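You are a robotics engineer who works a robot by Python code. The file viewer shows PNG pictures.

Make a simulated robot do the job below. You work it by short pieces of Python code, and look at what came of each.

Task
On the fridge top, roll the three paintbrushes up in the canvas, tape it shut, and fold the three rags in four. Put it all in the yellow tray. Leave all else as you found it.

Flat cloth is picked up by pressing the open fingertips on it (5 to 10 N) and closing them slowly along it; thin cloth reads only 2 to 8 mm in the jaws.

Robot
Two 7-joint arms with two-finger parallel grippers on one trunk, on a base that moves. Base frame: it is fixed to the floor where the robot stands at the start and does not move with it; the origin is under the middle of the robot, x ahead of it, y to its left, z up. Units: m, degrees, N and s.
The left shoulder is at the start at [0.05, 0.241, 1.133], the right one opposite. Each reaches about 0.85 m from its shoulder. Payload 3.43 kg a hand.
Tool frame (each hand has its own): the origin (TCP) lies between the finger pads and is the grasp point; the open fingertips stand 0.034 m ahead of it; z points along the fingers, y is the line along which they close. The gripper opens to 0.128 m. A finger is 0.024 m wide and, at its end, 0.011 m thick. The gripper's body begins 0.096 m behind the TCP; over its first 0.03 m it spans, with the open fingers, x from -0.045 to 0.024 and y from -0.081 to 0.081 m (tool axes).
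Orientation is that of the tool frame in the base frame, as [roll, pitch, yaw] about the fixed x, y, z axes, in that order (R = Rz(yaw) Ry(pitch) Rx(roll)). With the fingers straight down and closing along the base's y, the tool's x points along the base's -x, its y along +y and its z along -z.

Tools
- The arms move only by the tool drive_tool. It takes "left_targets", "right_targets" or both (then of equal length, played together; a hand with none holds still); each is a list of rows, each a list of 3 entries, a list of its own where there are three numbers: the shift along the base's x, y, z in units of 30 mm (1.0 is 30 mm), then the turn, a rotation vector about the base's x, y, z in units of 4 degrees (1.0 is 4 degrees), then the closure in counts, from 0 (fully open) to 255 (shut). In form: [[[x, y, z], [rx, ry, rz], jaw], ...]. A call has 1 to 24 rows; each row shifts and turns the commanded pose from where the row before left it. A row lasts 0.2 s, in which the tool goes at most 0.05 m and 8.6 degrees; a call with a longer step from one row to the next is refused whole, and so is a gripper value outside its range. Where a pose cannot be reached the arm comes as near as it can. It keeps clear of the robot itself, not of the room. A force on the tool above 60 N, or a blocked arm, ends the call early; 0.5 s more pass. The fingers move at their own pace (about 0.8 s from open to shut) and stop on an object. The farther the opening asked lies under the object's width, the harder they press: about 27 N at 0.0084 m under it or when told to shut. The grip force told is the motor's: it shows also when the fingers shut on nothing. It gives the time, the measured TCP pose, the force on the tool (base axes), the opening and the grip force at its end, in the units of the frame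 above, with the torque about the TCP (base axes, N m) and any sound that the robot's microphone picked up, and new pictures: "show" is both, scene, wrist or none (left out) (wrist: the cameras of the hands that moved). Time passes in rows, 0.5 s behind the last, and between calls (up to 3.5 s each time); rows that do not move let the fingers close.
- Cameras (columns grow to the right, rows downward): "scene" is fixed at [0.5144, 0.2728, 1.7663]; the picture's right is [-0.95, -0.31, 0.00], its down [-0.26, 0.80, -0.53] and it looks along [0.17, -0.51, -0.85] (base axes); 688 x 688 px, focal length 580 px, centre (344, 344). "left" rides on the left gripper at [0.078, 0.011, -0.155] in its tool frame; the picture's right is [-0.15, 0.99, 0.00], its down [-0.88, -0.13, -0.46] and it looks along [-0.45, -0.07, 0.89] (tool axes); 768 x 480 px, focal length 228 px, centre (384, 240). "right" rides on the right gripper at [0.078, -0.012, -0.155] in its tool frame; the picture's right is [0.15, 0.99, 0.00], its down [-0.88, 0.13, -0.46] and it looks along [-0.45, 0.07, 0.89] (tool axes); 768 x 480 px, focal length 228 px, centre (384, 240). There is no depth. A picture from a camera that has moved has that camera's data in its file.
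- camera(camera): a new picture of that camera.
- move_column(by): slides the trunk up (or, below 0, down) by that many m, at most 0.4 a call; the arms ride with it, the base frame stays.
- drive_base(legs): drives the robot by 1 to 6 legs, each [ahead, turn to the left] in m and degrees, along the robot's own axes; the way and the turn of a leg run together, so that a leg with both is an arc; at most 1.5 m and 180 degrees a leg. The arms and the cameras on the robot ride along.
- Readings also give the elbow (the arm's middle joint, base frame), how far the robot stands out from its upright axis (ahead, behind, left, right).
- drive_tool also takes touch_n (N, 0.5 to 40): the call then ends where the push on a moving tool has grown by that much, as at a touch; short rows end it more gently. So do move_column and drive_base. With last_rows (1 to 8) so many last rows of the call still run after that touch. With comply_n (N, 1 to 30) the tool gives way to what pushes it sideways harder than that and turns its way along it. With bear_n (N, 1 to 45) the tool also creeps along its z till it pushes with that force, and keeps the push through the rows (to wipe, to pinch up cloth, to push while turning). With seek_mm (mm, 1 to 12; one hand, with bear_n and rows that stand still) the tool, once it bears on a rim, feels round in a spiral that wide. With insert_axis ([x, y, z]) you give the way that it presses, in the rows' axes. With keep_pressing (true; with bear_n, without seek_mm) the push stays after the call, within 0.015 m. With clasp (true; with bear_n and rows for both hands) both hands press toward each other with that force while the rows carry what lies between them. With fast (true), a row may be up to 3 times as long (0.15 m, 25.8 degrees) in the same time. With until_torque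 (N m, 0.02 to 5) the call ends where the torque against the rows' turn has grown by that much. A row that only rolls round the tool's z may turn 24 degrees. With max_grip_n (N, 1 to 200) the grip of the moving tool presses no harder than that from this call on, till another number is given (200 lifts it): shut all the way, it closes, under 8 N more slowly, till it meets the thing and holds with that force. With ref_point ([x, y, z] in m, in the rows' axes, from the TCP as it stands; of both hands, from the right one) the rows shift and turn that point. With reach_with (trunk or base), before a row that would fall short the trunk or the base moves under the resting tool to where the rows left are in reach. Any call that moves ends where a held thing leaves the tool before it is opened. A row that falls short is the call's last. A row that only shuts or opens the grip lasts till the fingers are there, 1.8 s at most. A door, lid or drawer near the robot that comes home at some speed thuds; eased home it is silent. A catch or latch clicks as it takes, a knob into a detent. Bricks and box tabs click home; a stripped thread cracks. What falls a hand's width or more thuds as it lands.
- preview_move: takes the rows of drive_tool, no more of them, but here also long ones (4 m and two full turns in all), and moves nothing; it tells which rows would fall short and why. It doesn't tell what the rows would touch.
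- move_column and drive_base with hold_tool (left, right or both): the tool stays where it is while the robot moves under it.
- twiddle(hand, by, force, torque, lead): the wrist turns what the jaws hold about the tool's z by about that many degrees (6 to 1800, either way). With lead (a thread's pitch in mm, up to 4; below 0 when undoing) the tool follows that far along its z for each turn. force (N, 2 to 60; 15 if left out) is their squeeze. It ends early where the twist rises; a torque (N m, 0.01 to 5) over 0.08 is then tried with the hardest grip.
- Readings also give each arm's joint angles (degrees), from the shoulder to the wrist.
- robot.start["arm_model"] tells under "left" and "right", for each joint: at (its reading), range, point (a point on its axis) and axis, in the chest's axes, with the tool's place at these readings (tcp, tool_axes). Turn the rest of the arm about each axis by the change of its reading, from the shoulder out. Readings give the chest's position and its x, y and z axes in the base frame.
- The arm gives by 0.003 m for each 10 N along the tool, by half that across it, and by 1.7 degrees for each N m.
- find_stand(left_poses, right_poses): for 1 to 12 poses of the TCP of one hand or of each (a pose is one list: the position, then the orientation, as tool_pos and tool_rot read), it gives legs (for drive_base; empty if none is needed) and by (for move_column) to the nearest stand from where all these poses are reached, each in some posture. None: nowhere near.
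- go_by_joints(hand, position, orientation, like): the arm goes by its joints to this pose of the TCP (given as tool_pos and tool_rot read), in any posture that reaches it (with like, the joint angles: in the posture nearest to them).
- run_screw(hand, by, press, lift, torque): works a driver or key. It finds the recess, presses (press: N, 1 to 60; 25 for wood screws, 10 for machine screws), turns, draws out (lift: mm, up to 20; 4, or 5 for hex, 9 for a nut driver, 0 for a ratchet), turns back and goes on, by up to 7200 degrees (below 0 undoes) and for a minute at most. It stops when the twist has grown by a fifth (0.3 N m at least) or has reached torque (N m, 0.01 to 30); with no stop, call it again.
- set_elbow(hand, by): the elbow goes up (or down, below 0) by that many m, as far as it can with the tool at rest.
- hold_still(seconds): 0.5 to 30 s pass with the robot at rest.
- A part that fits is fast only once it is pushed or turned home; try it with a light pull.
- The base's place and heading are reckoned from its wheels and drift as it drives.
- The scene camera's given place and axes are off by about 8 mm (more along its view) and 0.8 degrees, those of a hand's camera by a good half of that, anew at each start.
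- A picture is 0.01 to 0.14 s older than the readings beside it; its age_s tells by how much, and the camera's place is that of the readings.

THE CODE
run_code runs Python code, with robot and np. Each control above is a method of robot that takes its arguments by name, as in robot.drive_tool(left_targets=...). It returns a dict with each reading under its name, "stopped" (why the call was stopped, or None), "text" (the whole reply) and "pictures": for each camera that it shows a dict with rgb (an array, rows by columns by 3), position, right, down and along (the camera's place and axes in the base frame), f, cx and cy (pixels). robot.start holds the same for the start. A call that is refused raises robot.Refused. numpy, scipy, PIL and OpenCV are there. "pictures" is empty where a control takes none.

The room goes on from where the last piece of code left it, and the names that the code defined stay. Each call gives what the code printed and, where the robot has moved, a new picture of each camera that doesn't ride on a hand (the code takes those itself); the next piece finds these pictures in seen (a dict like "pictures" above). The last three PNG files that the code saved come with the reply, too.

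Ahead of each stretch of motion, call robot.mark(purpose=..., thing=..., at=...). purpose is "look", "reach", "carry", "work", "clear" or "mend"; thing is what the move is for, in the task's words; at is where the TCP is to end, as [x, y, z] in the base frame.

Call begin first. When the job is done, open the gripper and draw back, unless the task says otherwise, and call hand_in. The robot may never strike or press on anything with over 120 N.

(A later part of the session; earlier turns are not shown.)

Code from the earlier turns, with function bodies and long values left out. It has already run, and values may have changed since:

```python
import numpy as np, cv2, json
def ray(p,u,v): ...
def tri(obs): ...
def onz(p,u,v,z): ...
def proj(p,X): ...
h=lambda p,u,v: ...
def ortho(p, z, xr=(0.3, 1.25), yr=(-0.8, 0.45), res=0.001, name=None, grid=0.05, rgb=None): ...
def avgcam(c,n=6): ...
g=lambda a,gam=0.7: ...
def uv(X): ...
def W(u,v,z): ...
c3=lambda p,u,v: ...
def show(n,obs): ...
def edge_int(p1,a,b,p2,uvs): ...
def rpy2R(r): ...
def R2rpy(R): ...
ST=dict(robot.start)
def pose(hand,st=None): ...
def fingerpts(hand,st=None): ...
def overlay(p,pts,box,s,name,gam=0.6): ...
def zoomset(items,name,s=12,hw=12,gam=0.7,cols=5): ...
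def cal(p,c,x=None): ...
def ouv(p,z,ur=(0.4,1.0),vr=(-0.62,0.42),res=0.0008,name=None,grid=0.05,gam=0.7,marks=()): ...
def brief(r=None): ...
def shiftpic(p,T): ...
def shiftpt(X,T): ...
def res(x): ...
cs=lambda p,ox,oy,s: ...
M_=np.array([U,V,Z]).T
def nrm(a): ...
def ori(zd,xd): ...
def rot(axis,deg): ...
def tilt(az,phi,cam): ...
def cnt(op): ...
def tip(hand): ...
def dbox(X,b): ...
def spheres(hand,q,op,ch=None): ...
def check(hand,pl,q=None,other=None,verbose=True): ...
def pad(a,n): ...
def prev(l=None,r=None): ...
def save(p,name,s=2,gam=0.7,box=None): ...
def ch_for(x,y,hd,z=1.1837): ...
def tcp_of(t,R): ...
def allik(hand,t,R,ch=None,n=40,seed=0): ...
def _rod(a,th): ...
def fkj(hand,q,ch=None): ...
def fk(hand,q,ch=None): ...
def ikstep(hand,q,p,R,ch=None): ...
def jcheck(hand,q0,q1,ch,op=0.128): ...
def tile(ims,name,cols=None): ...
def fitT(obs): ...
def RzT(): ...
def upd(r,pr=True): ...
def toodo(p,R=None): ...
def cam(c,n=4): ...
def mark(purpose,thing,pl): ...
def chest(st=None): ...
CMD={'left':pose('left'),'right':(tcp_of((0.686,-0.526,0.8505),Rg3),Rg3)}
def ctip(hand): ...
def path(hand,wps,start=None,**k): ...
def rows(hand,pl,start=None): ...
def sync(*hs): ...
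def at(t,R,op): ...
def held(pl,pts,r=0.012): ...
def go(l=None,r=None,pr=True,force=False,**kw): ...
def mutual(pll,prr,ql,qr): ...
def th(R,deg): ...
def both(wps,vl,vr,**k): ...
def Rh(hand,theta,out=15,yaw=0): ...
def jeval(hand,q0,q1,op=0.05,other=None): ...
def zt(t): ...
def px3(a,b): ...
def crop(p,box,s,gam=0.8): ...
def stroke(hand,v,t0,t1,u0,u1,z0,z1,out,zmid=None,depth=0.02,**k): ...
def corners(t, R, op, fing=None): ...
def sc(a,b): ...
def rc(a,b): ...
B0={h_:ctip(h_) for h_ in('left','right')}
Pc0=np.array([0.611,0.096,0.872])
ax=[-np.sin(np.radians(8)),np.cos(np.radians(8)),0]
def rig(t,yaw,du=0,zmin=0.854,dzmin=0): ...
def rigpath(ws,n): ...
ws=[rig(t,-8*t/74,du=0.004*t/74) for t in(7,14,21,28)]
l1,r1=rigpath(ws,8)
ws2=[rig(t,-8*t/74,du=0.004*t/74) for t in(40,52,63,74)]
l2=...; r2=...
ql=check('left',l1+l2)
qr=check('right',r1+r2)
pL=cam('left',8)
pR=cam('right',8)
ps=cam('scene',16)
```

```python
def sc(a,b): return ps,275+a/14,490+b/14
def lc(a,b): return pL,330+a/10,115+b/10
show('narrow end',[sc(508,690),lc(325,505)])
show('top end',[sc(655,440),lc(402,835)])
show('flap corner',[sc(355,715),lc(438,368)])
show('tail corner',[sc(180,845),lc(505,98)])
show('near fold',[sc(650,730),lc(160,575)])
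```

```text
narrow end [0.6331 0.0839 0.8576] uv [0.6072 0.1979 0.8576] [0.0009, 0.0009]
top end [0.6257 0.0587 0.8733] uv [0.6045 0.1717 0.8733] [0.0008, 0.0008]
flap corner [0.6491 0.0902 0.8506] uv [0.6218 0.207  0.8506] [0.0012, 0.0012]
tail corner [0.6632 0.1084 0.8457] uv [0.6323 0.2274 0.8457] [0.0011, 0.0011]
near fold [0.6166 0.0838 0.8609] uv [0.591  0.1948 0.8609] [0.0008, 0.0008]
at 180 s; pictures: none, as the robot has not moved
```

```python
ws=[rig(t,-3,du=0.0015+0.0098*(1-t/28)) for t in(19,9,0)]
l1,r1=rigpath(ws,6)
print(ws[-1]['left'][0],ws[-1]['right'][0])
tl,Rl=ws[-1]['left'];Rg=Rh('left',0,4,5)
l2=[at(tl,Rl,0.042)]*2+path('left',[(tl+[-0.003,0.004,0.016],Rl,0.046),((0.609,0.172,0.878),Rg,0.048),((0.609,0.1745,0.8548),Rg,0.048)],start=(tl,Rl,0.042),n=7)
ql=check('left',l1+l2);qr=check('right',r1)
mark('mend','canvas with the paintbrushes',l2)
go(l=l1+l2,r=r1)
pL=cam('left',8);pR=cam('right',8)
save(pR,'c.png',4,gam=1.2,box=(270,50,500,305));save(pL,'b.png',5,gam=0.7,box=(300,110,470,305))
```

```text
[0.61742697 0.14872048 0.85619494] [0.62853479 0.04300106 0.85649494]
left 15 rows err 0.0002 q_end [103, 27, -120, 89, 106, -63, -33] elb [0.43 0.4  1.24] wrist [0.61 0.19 1.12]
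   near: {'roll': (0.02, 'fing', 14)}
right 6 rows err 0.0002 q_end [96, 15, -112, 77, 108, -62, -37] elb [ 0.49 -0.26  1.21] wrist [ 0.64 -0.01  1.12]
   near: {'roll': (0.02, 'fing', 5)}
left tip [0.6079 0.1746 0.855 ] z [ 0.01 -0.07 -1.  ] x [-0.09  0.99 -0.07] open 0.0473 g 0.8 F [ 0.6 -0.7  2.8] elb [0.42 0.41 1.23] q [102, 27, -118, 90, 104, -65, -32]
right tip [0.6283 0.0428 0.8562] z [-0.03  0.21 -0.98] x [ 0.12 -0.97 -0.21] open 0.0271 g 7.0 F [-2.3  0.2  2.1] elb [ 0.49 -0.26  1.2 ] q [96, 15, -110, 77, 108, -63, -37]
t 183.9 chest [ 0.1192 -0.0015  1.1828]
  > left joints allow a turn about the tool's z of: [140.0, -210.0]
  > right joints allow a turn about the tool's z of: [230.0, -130.0]
  > stops so far: 1
at 184 s; pictures: scene, c.png, b.png
```

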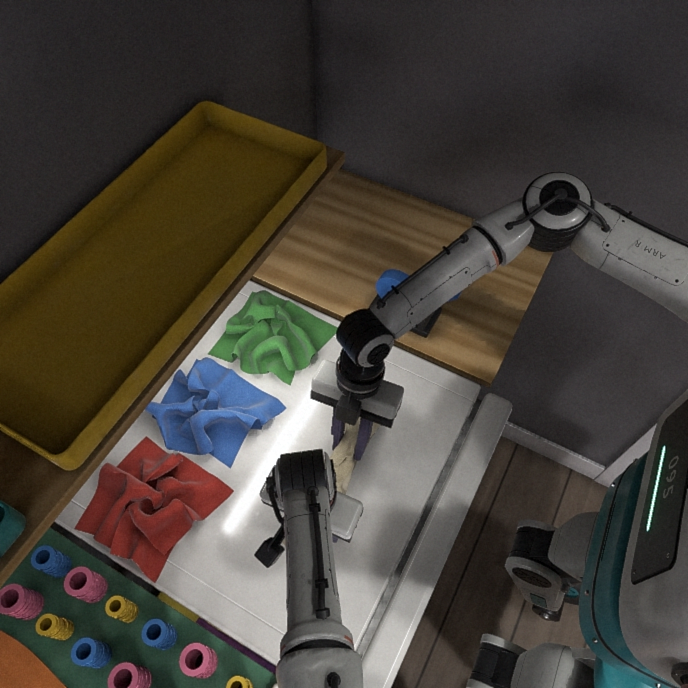

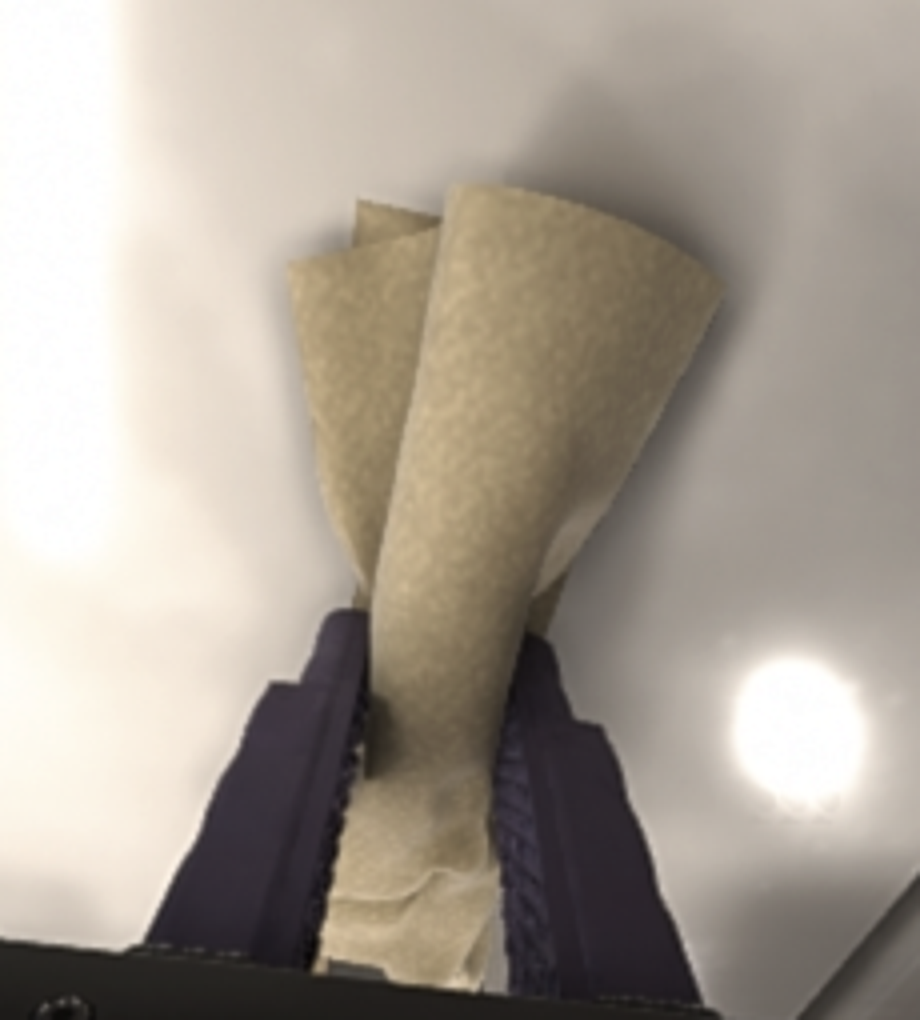

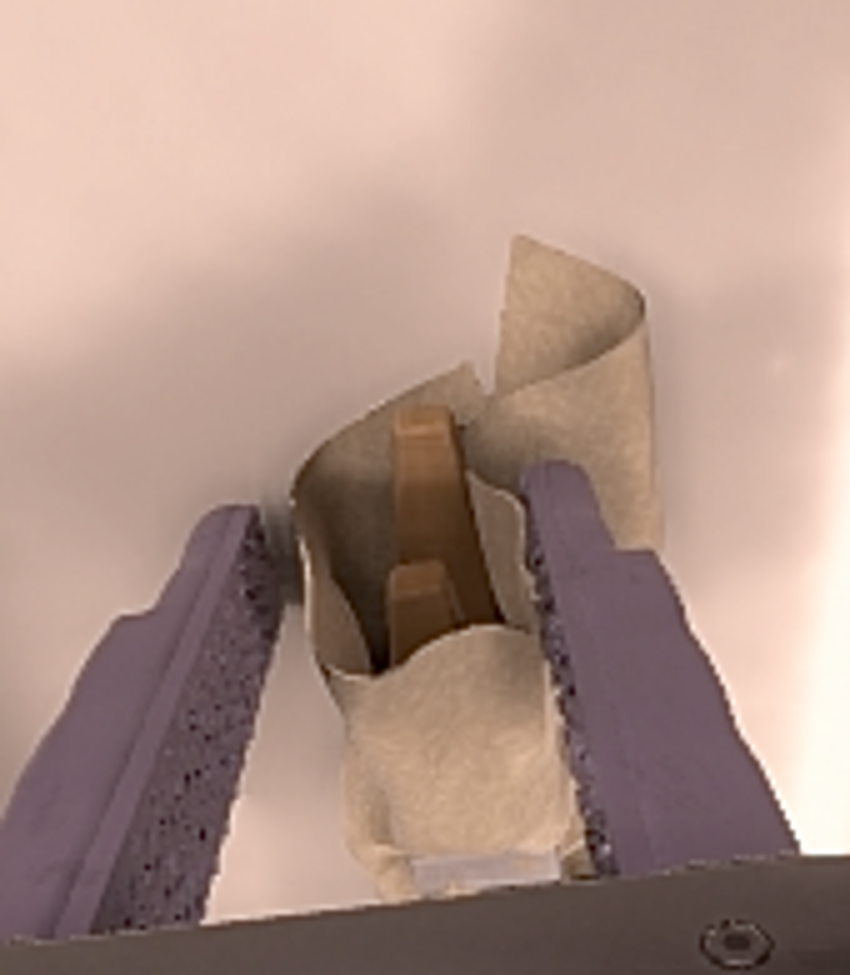

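```python
print([uv(onz(pL,300+a/5,110+b/5,0.858))[:2] for a,b in((424,435),(398,540),(478,540),(500,620))])
tl=(0.616,0.1745,0.8546)
go(l=path('left',[(tl,Rg,0.03)],n=3,ease=False)+[at(tl,Rg,0)]*2,max_grip_n=10)
pL=cam('left',8)
save(pL,'b.png',5,gam=0.7,box=(300,110,470,305))
```

```text
[array([0.6131, 0.196 ]), array([0.6074, 0.1765]), array([0.6217, 0.1757]), array([0.6254, 0.1589])]
left tip [0.6157 0.1753 0.8546] z [ 0.01 -0.07 -1.  ] x [-0.09  0.99 -0.07] open 0.0203 g 7.9 F [1.5 0.9 0.4] elb [0.43 0.4  1.23] q [101, 27, -118, 88, 104, -65, -33]
right tip [0.6282 0.0422 0.8561] z [-0.03  0.2  -0.98] x [ 0.12 -0.97 -0.21] open 0.027 g 7.3 F [-3.7 -1.3  3.1] elb [ 0.49 -0.26  1.2 ] q [96, 15, -110, 77, 108, -63, -37]
t 187.3 chest [ 0.1192 -0.0015  1.1828]
  > left joints allow a turn about the tool's z of: [140.0, -220.0]
  > stops so far: 1
at 187 s; pictures: scene, b.png
```

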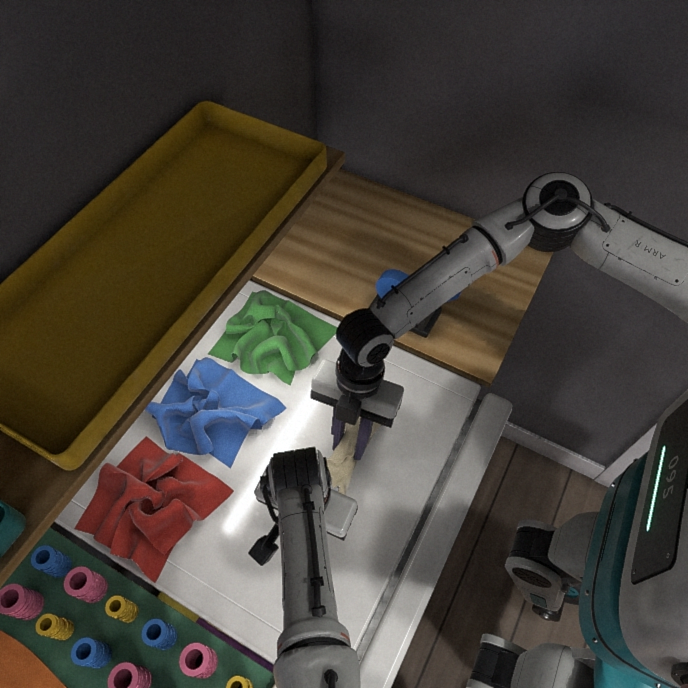

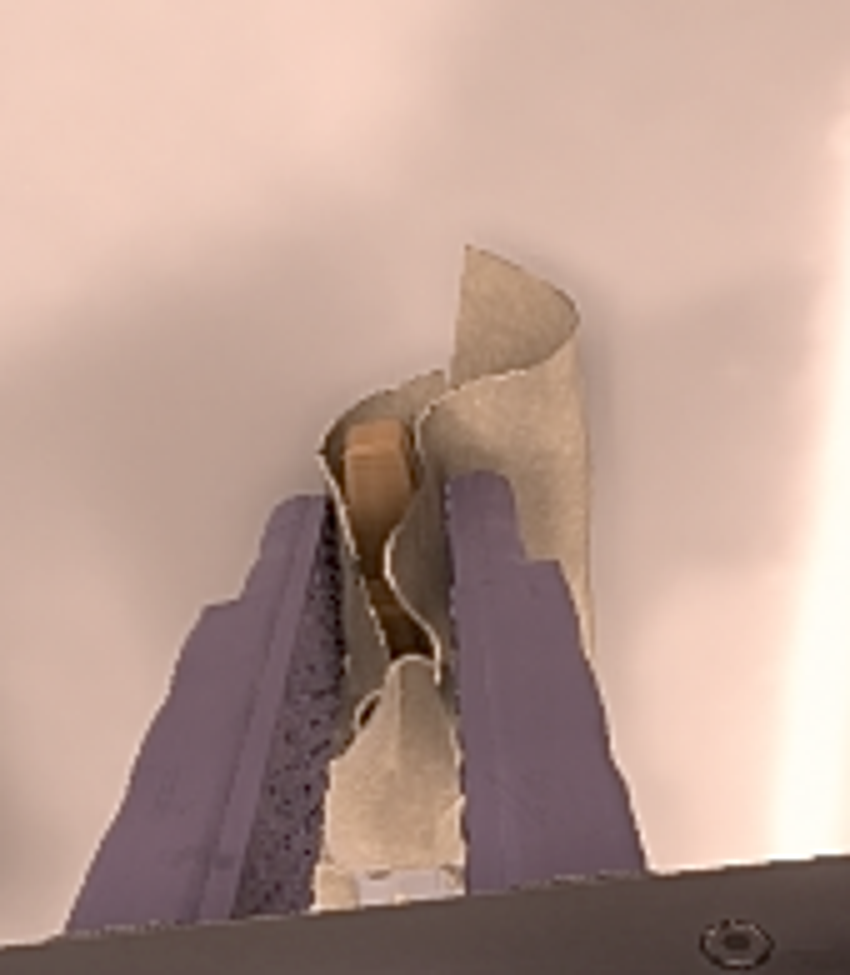

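```python
B0={h_:ctip(h_) for h_ in('left','right')};Pc0=np.array([0.622,0.109,0.872]);ax=[-np.sin(np.radians(5.4)),np.cos(np.radians(5.4)),0]
def rig(t,yaw,du=0,zmin=0.854,dzmin=0,op=0.027):
    Q=rot([0,0,1],yaw)@rot(ax,-t);Qu=M_.T@Q@M_;o={}
    for h_,(tp,R) in B0.items(): o[h_]=[Pc0+Qu@(tp-Pc0)+[du,0,0],Q@R]
    lo=min(corners(*o[h_],op)[:,2].min() for h_ in o)
    rail=min(o[h_][0][2] for h_ in o)+0.131*np.cos(np.radians(t))-0.073*np.sin(np.radians(t))
    dz=max(zmin-lo,0.854-rail,dzmin)
    for h_ in o:o[h_][0]=o[h_][0]+[0,0,dz]
    return o
ws=[rig(t,-5.4*t/71,du=-0.010*t/71) for t in(8,16,26,37,48,60,71)]
l1,r1=rigpath(ws,16)
ql=check('left',l1);qr=check('right',r1);mutual(l1,r1,ql,qr)
print(ws[-1]['left'][0],ws[-1]['right'][0])
mark('work','canvas with the paintbrushes',r1)
go(l=l1,r=r1)
ps=cam('scene',8);pL=cam('left',8);pR=cam('right',8)
save(pR,'c.png',4,gam=0.8,box=(290,50,520,305));save(pL,'b.png',5,gam=0.7,box=(290,110,470,305));crop(ps,(270,385,410,575),6).save('a.png')
```

```text
left 16 rows err 0.0001 q_end [84, 34, -133, 125, -16, -86, 34] elb [0.41 0.44 1.14] wrist [0.37 0.19 0.97]
   near: {'fridge': (0.008, 'body', 15), 'roll': (0.012, 'fing', 15)}
right 16 rows err 0.0002 q_end [86, 7, -133, 117, 1, -94, 42] elb [ 0.49 -0.22  1.15] wrist [ 0.38 -0.01  0.97]
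   near: {'fridge': (0.008, 'body', 15), 'roll': (0.012, 'fing', 13)}
   mutual (0.077, 'body', 'body', 0)
[0.62851412 0.17477396 0.88037343] [0.62675628 0.04267899 0.88108871]
left tip [0.6274 0.1755 0.8808] z [ 0.94 -0.07 -0.32] x [ 0.07  1.   -0.02] open 0.0193 g 8.1 F [-1.9  4.9  0.1] elb [0.39 0.46 1.11] q [77, 38, -126, 126, -20, -84, 27]
right tip [0.6273 0.0423 0.8799] z [ 0.92  0.21 -0.33] x [ 0.21 -0.98 -0.05] open 0.0271 g 7.3 F [-2.4 -5.   3.8] elb [ 0.49 -0.24  1.14] q [84, 10, -130, 116, -2, -94, 39]
t 191.0 chest [ 0.1194 -0.0014  1.1832]
  > left joints allow a turn about the tool's z of: [220.0, -240.0]
  > right joints allow a turn about the tool's z of: [210.0, -230.0]
  > stops so far: 1
at 192 s; pictures: scene, c.png, b.png, a.png
```

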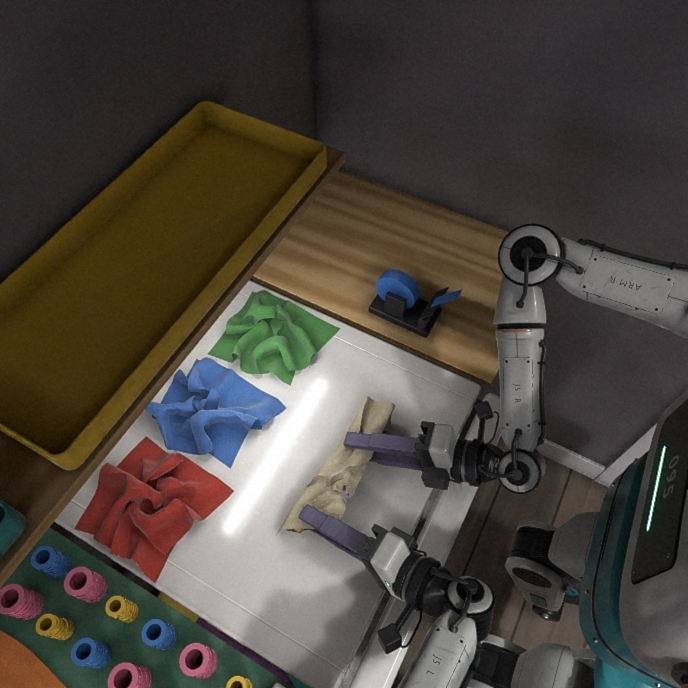

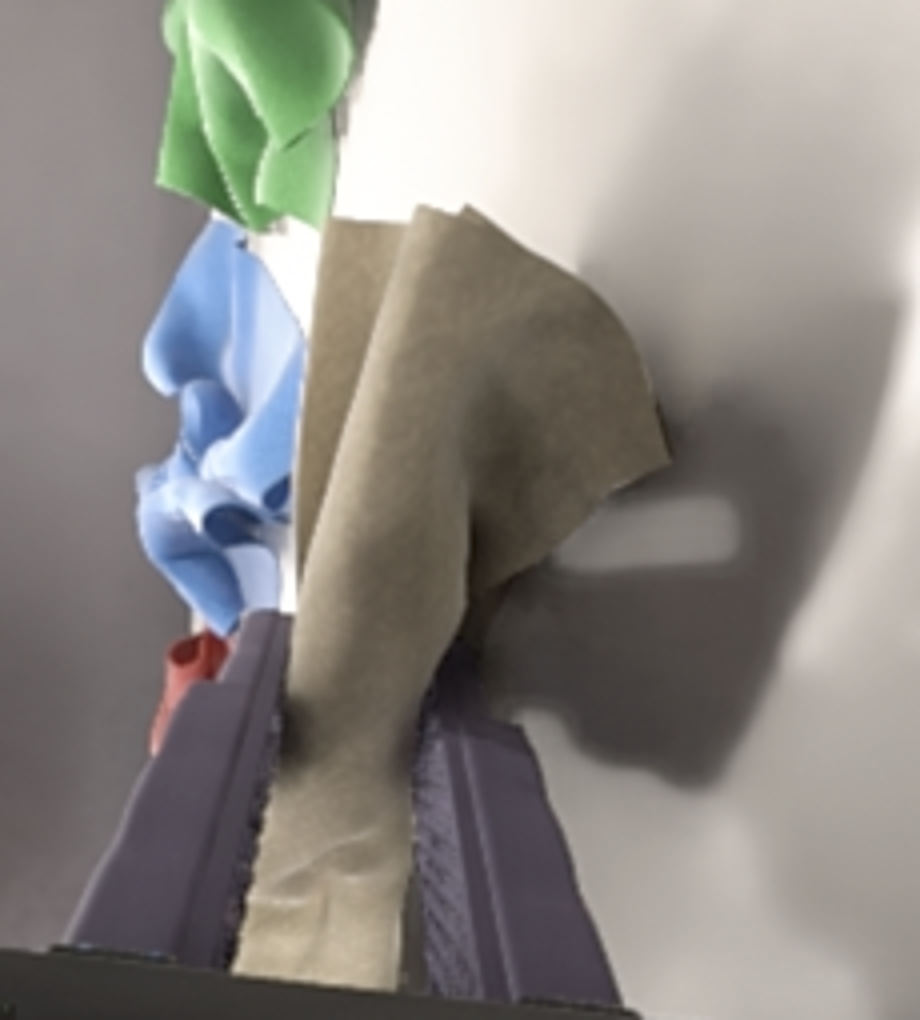

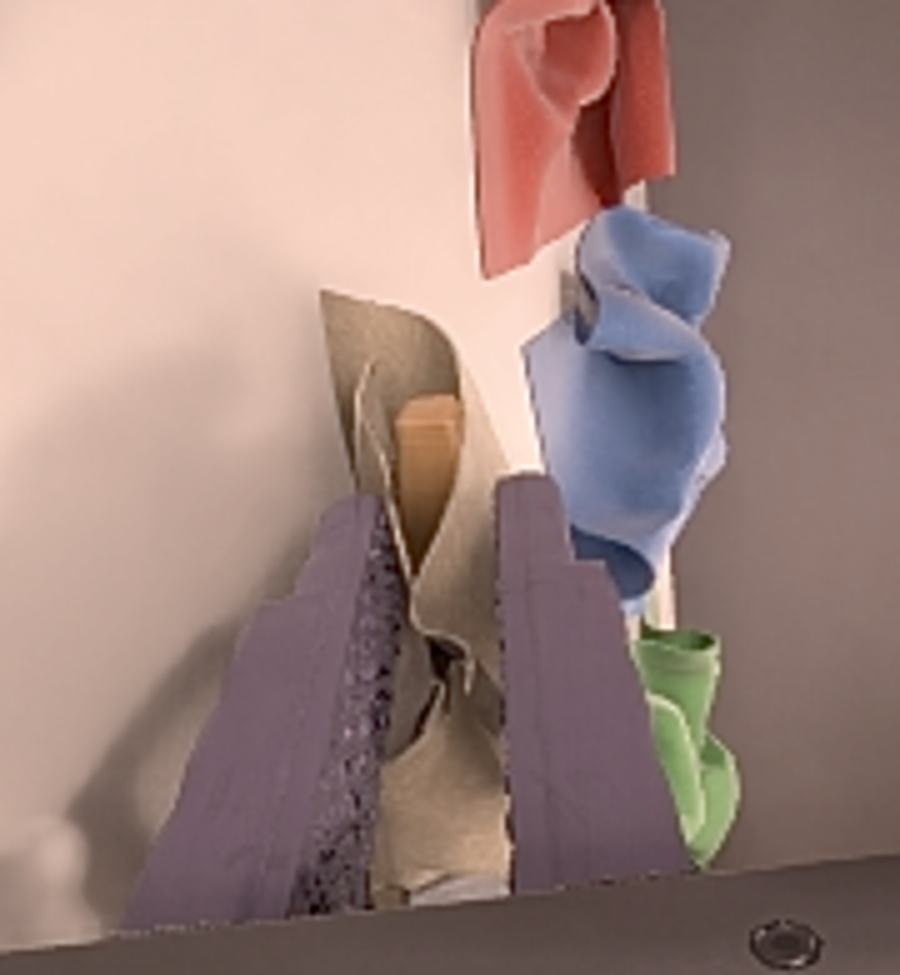

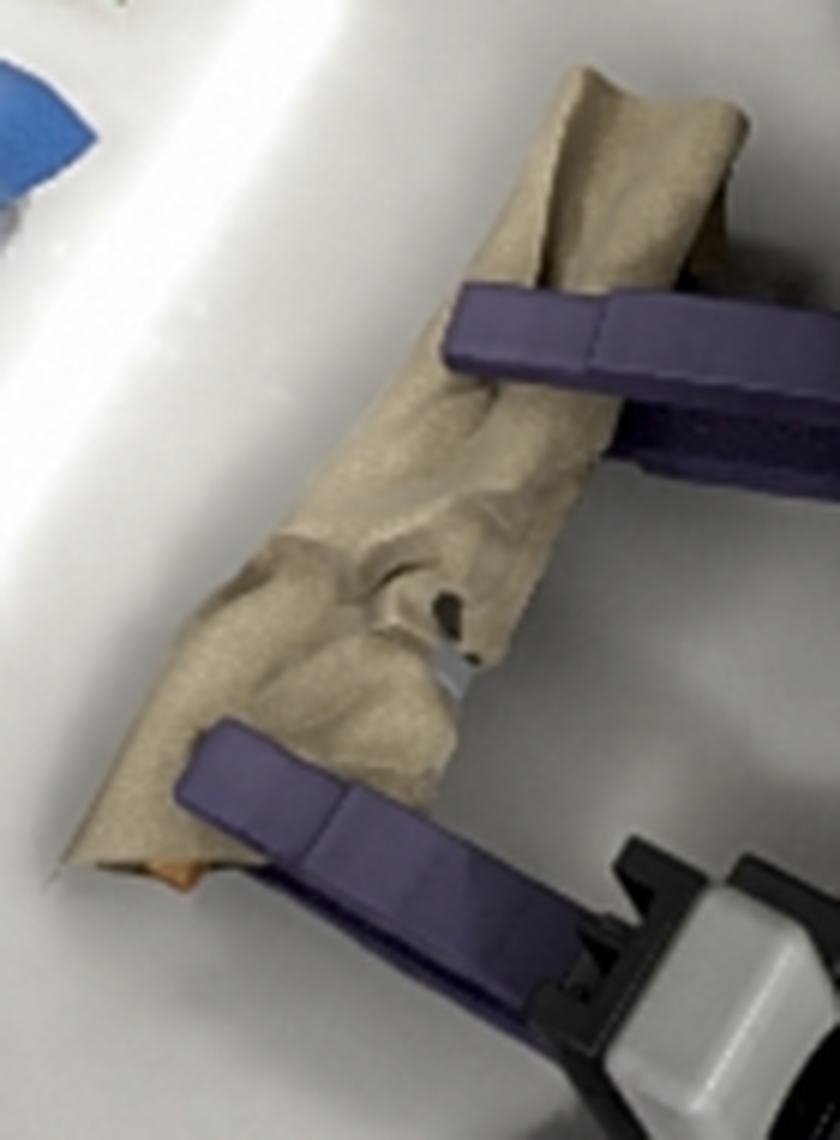

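```python
tL,RL=ctip('left');Ru=M_.T@RL;yup=Ru[:,1]*np.sign(Ru[2,1]);zL=Ru[:,2]
t1=tL+0.0045*yup
l1=[at(tL+0.002*yup,RL,0.027),at(t1,RL,0.033),at(t1,RL,0.033)]
l2=path('left',[(t1-0.025*zL+[0,0,-0.004],RL,0.034),(t1-0.058*zL+[0,0.002,0.0],Rh('left',66,6),0.045),((0.578,0.170,0.935),Rh('left',42,12),0.06),((0.605,0.150,0.948),Rh('left',10,12),0.07),((0.625,0.135,0.935),Rh('left',-16,12),0.07)],start=(t1,RL,0.033),vmax=0.02,wmax=7.5)
ql=check('left',l1+l2);mutual(l1+l2,[(*CMD['right'],0.03)],ql,[np.array(ST['right_joint angles'],float)])
mark('reach','canvas with the paintbrushes',l2)
go(l=l1+l2)
ps=cam('scene',8);pL=cam('left',8);pR=cam('right',8)
save(pR,'c.png',4,gam=0.8,box=(290,50,520,305));save(pL,'b.png',5,gam=0.8,box=(300,90,470,305))
```

```text
left 19 rows err 0.0001 q_end [100, 17, -109, 60, 126, -87, -54] elb [0.45 0.35 1.23] wrist [0.7  0.19 1.19]
   near: {'shelf': (0.043, 'wrist', 18), 'fridge': (0.01, 'body', 0), 'roll': (0.014, 'fing', 0)}
   mutual (0.078, 'body', 'body', 0)
left tip [0.6238 0.1351 0.9353] z [-0.27 -0.21 -0.94] x [-0.06  0.98 -0.2 ] open 0.0684 g 0.1 F [-0.7  0.5  1.3] elb [0.45 0.36 1.22] q [98, 18, -105, 60, 122, -89, -52]
right tip [0.6275 0.0426 0.8802] z [ 0.92  0.21 -0.33] x [ 0.21 -0.98 -0.05] open 0.027 g 6.9 F [-2.4 -3.   4.1] elb [ 0.49 -0.24  1.14] q [84, 10, -130, 116, -2, -94, 39]
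t 195.8 chest [ 0.1194 -0.0016  1.1827]
  > left joints allow a turn about the tool's z of: [120.0, -240.0]
  > stops so far: 1
at 196 s; pictures: scene, c.png, b.png
```

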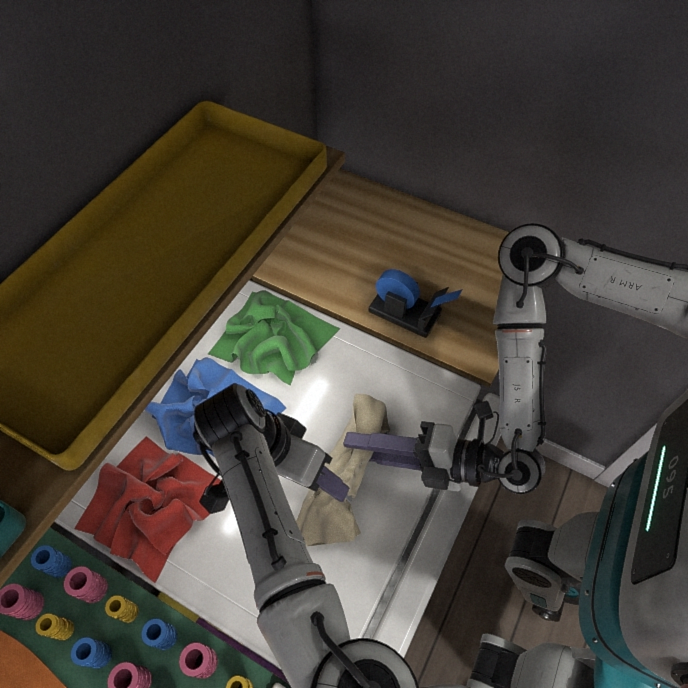

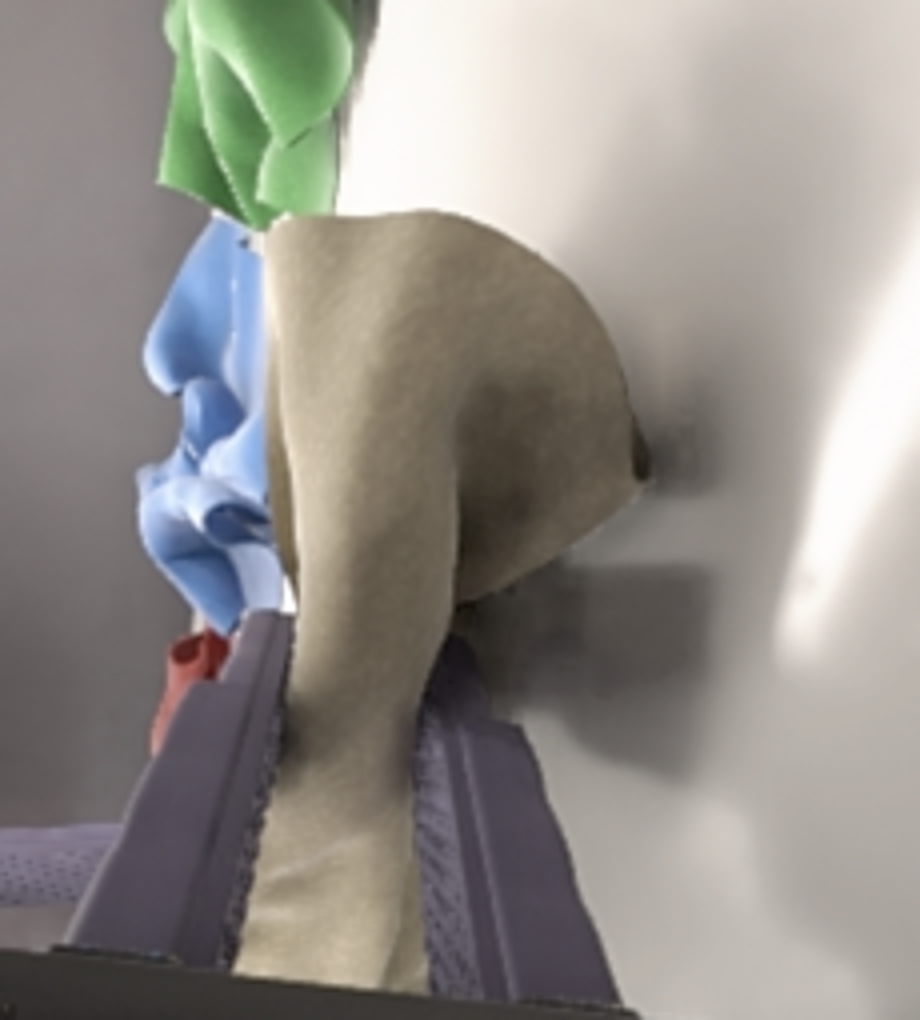

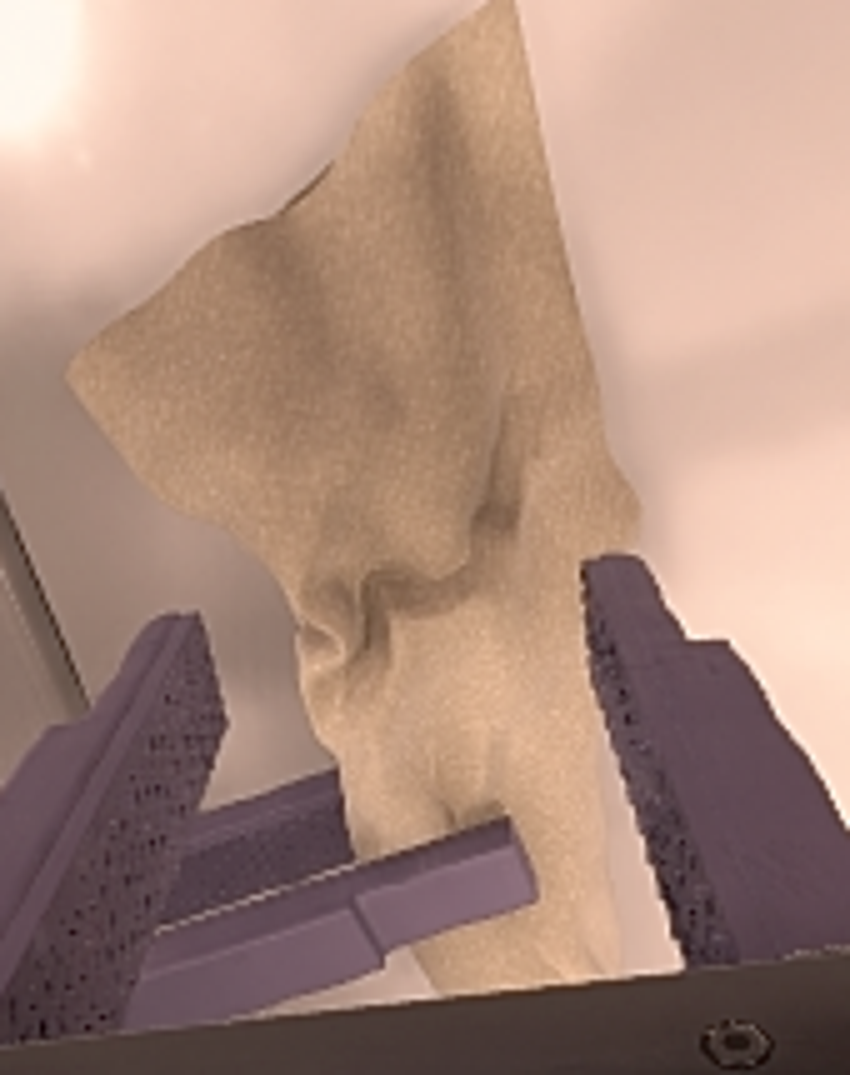

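```python
ouv(pL,0.88,(0.53,0.68),(-0.02,0.25),0.00025,'b.png',grid=0.02,gam=1.0)
ouv(ps,0.88,(0.53,0.68),(-0.07,0.25),0.0003,'a.png',grid=0.02,gam=1.0)
crop(pR,(300,190,440,305),8,gam=0.7).save('c.png')
```

```text
at 196 s; pictures: b.png, a.png, c.png
```

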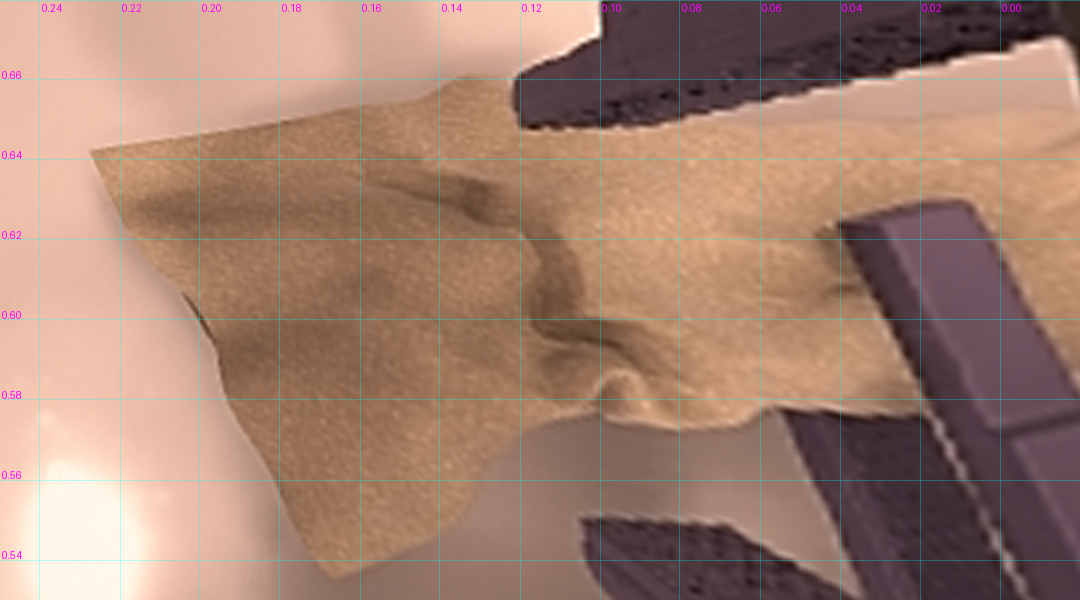

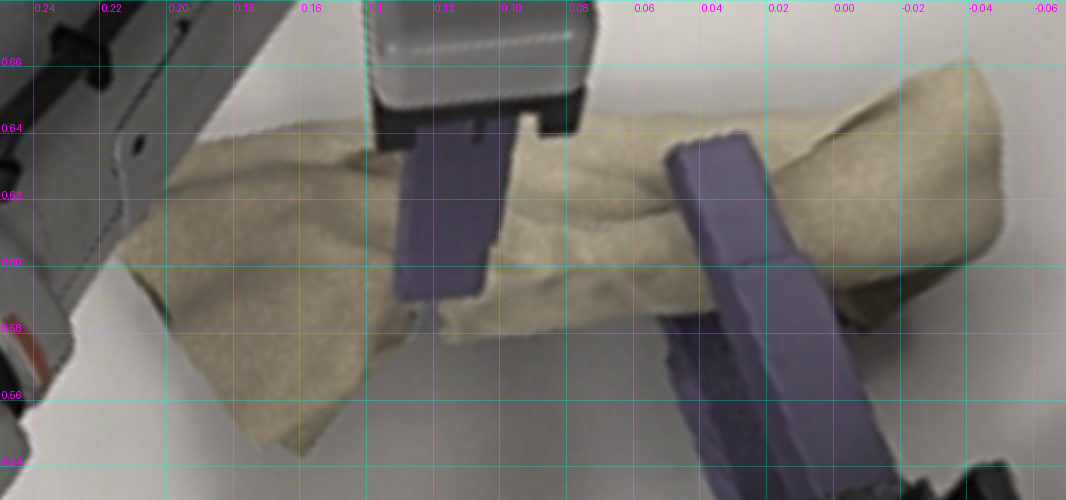

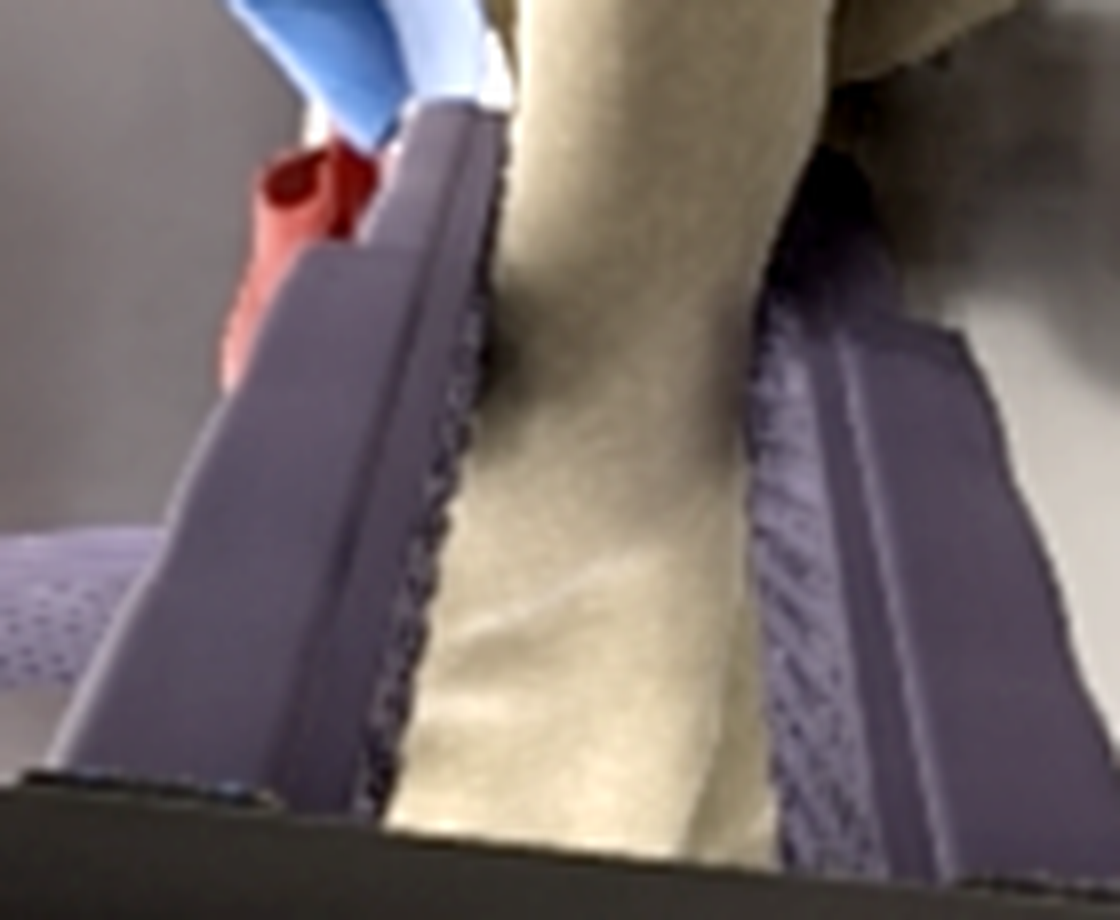

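```python
tR,RR=ctip('right');Pc=np.array([0.602,0.040,0.889])
Q=rot([0,0,1],-2)@rot([1,0,0],-12);Qu=M_.T@Q@M_;Rd=Q@RR
t2=Pc+Qu@(tR-Pc);t2[2]+=0.8535-corners(t2,Rd,0.027)[:,2].min();print(t2)
r1=path('right',[(t2,Rd,0)],n=5)
Ri=Rh('left',-6,5,4)
l1=path('left',[((0.606,0.146,0.905),Rh('left',-9,8,3),0.068),((0.599,0.144,0.8592),Ri,0.068)],n=9)
ql=check('left',l1);qr=check('right',r1);mutual(l1,r1,ql,qr)
print(corners((0.599,0.144,0.8592),Ri,0.068)[:,2].min())
mark('reach','canvas with the paintbrushes',l1)
go(l=l1,r=r1)
pL=cam('left',8);pR=cam('right',8)
save(pR,'c.png',4,gam=0.8,box=(290,50,520,305));save(pL,'b.png',5,gam=0.8,box=(290,90,480,305))
```

```text
[0.62677525 0.04011102 0.87795598]
left 9 rows err 0.0002 q_end [98, 23, -112, 83, 108, -72, -35] elb [0.44 0.39 1.21] wrist [0.63 0.17 1.13]
   near: {'shelf': (0.048, 'wrist', 0), 'roll': (0.019, 'fing', 8)}
right 5 rows err 0.0001 q_end [85, 5, -129, 114, 8, -98, 29] elb [ 0.49 -0.21  1.14] wrist [0.38 0.01 0.98]
   near: {'fridge': (0.009, 'body', 0), 'roll': (0.013, 'fing', 4)}
   mutual (0.068, 'body', 'body', 8)
0.85345607961932
left tip [0.5978 0.1445 0.8588] z [-0.1  -0.09 -0.99] x [-0.08  0.99 -0.08] open 0.0684 g 0.0 F [-0.7 -0.2  2.2] elb [0.44 0.39 1.22] q [99, 23, -114, 83, 109, -70, -35]
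right tip [0.6273 0.0398 0.877 ] z [ 0.92  0.11 -0.37] x [ 0.18 -0.97  0.16] open 0.0268 g 7.3 F [-2.6 -2.6  1.7] elb [ 0.49 -0.21  1.14] q [85, 6, -128, 114, 8, -97, 29]
t 198.5 chest [ 0.1194 -0.0017  1.1832]
  > left joints allow a turn about the tool's z of: [140.0, -220.0]
  > right joints allow a turn about the tool's z of: [220.0, -230.0]
  > stops so far: 1
at 199 s; pictures: scene, c.png, b.png
```

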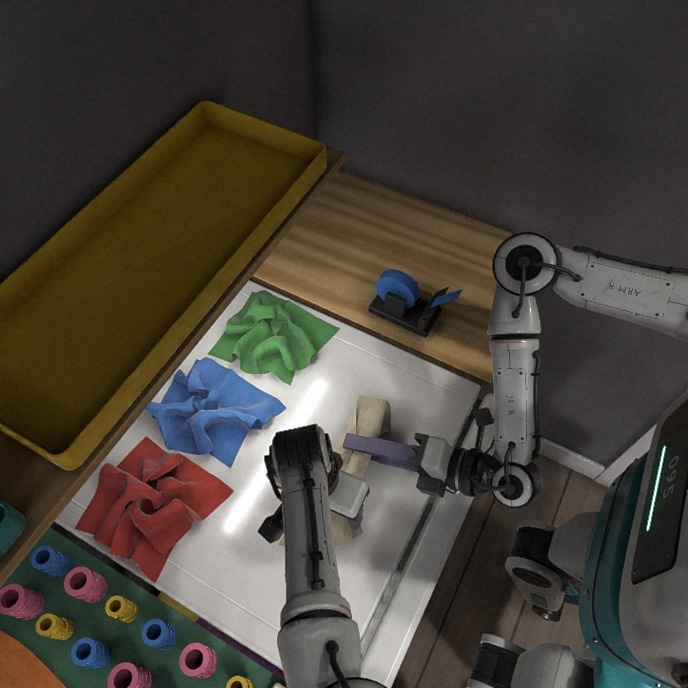

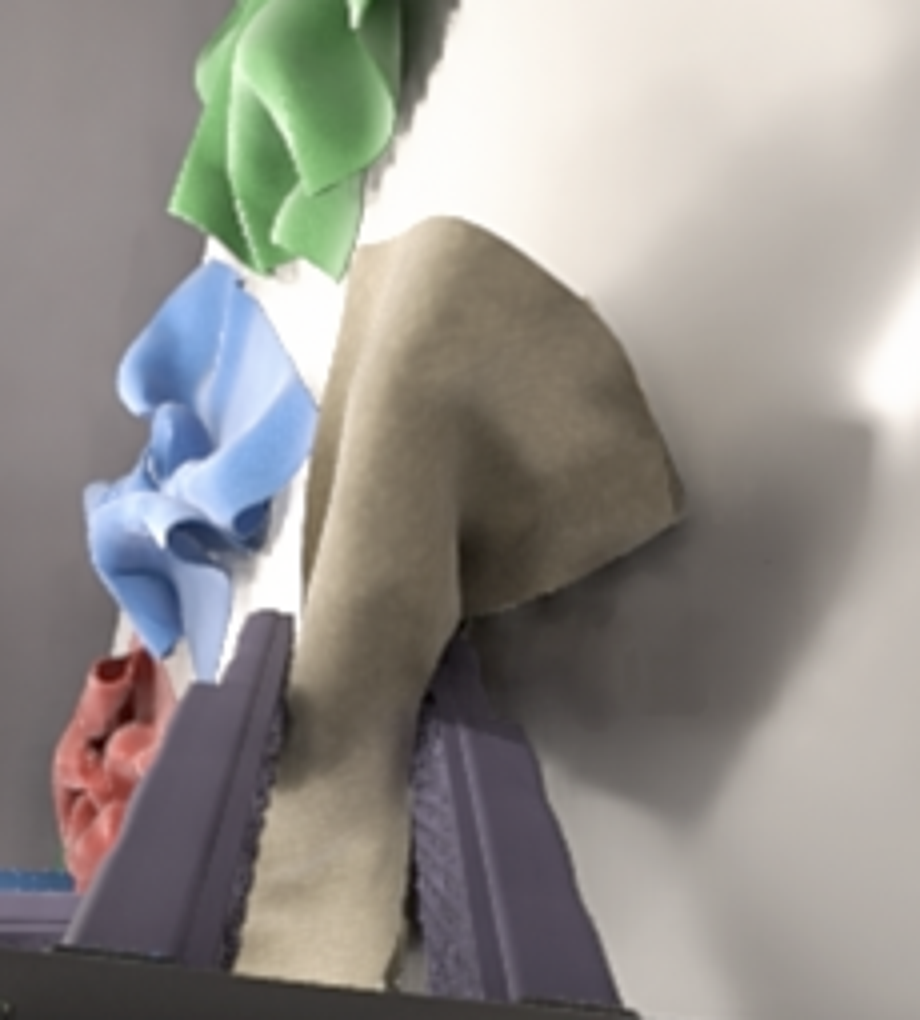

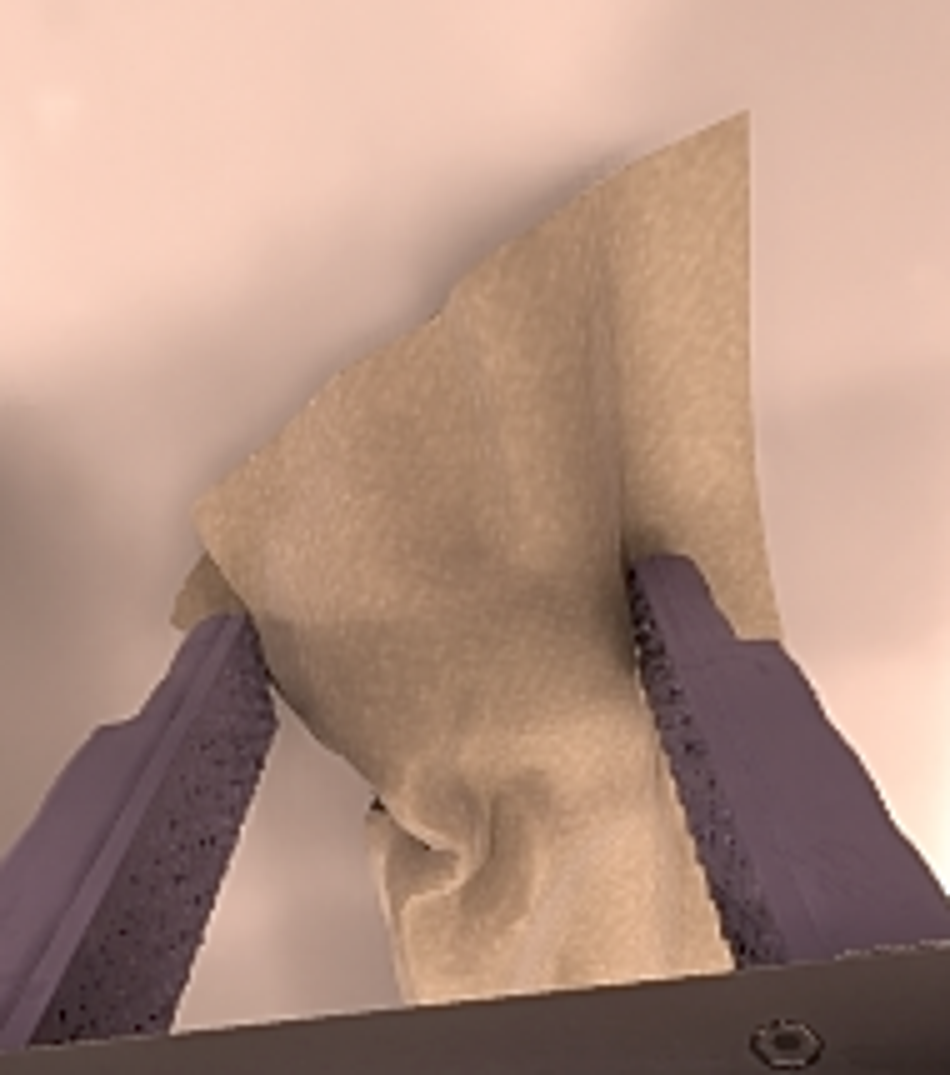

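```python
print([uv(onz(pL,290+a/5,90+b/5,z))[:2] for a,b,z in((372,810,0.875),(520,480,0.865),(625,480,0.853))])
tl=(0.6025,0.1445,0.8576)
go(l=path('left',[(tl,Ri,0.044)],n=6,ease=False)+[at(tl,Ri,0)]*2,max_grip_n=7)
pL=cam('left',8);pR=cam('right',8)
save(pR,'c.png',4,gam=0.8,box=(290,50,520,305));save(pL,'b.png',5,gam=0.8,box=(290,90,480,305))
```

```text
[array([0.5826, 0.1187]), array([0.6122, 0.1769]), array([0.6292, 0.172 ])]
left tip [0.6011 0.1453 0.8578] z [-0.09 -0.09 -0.99] x [-0.08  0.99 -0.08] open 0.0415 g 5.1 F [-1.5  1.3  1.7] elb [0.44 0.38 1.22] q [98, 23, -114, 82, 109, -71, -36]
right tip [0.6275 0.0397 0.8771] z [ 0.92  0.11 -0.36] x [ 0.17 -0.97  0.16] open 0.0266 g 6.3 F [-1.4 -3.6  2.1] elb [ 0.49 -0.21  1.14] q [85, 5, -128, 114, 8, -97, 29]
t 206.1 chest [ 0.1192 -0.0015  1.1832]
  > left joints allow a turn about the tool's z of: [130.0, -220.0]
  > stops so far: 1
at 206 s; pictures: scene, c.png, b.png
```

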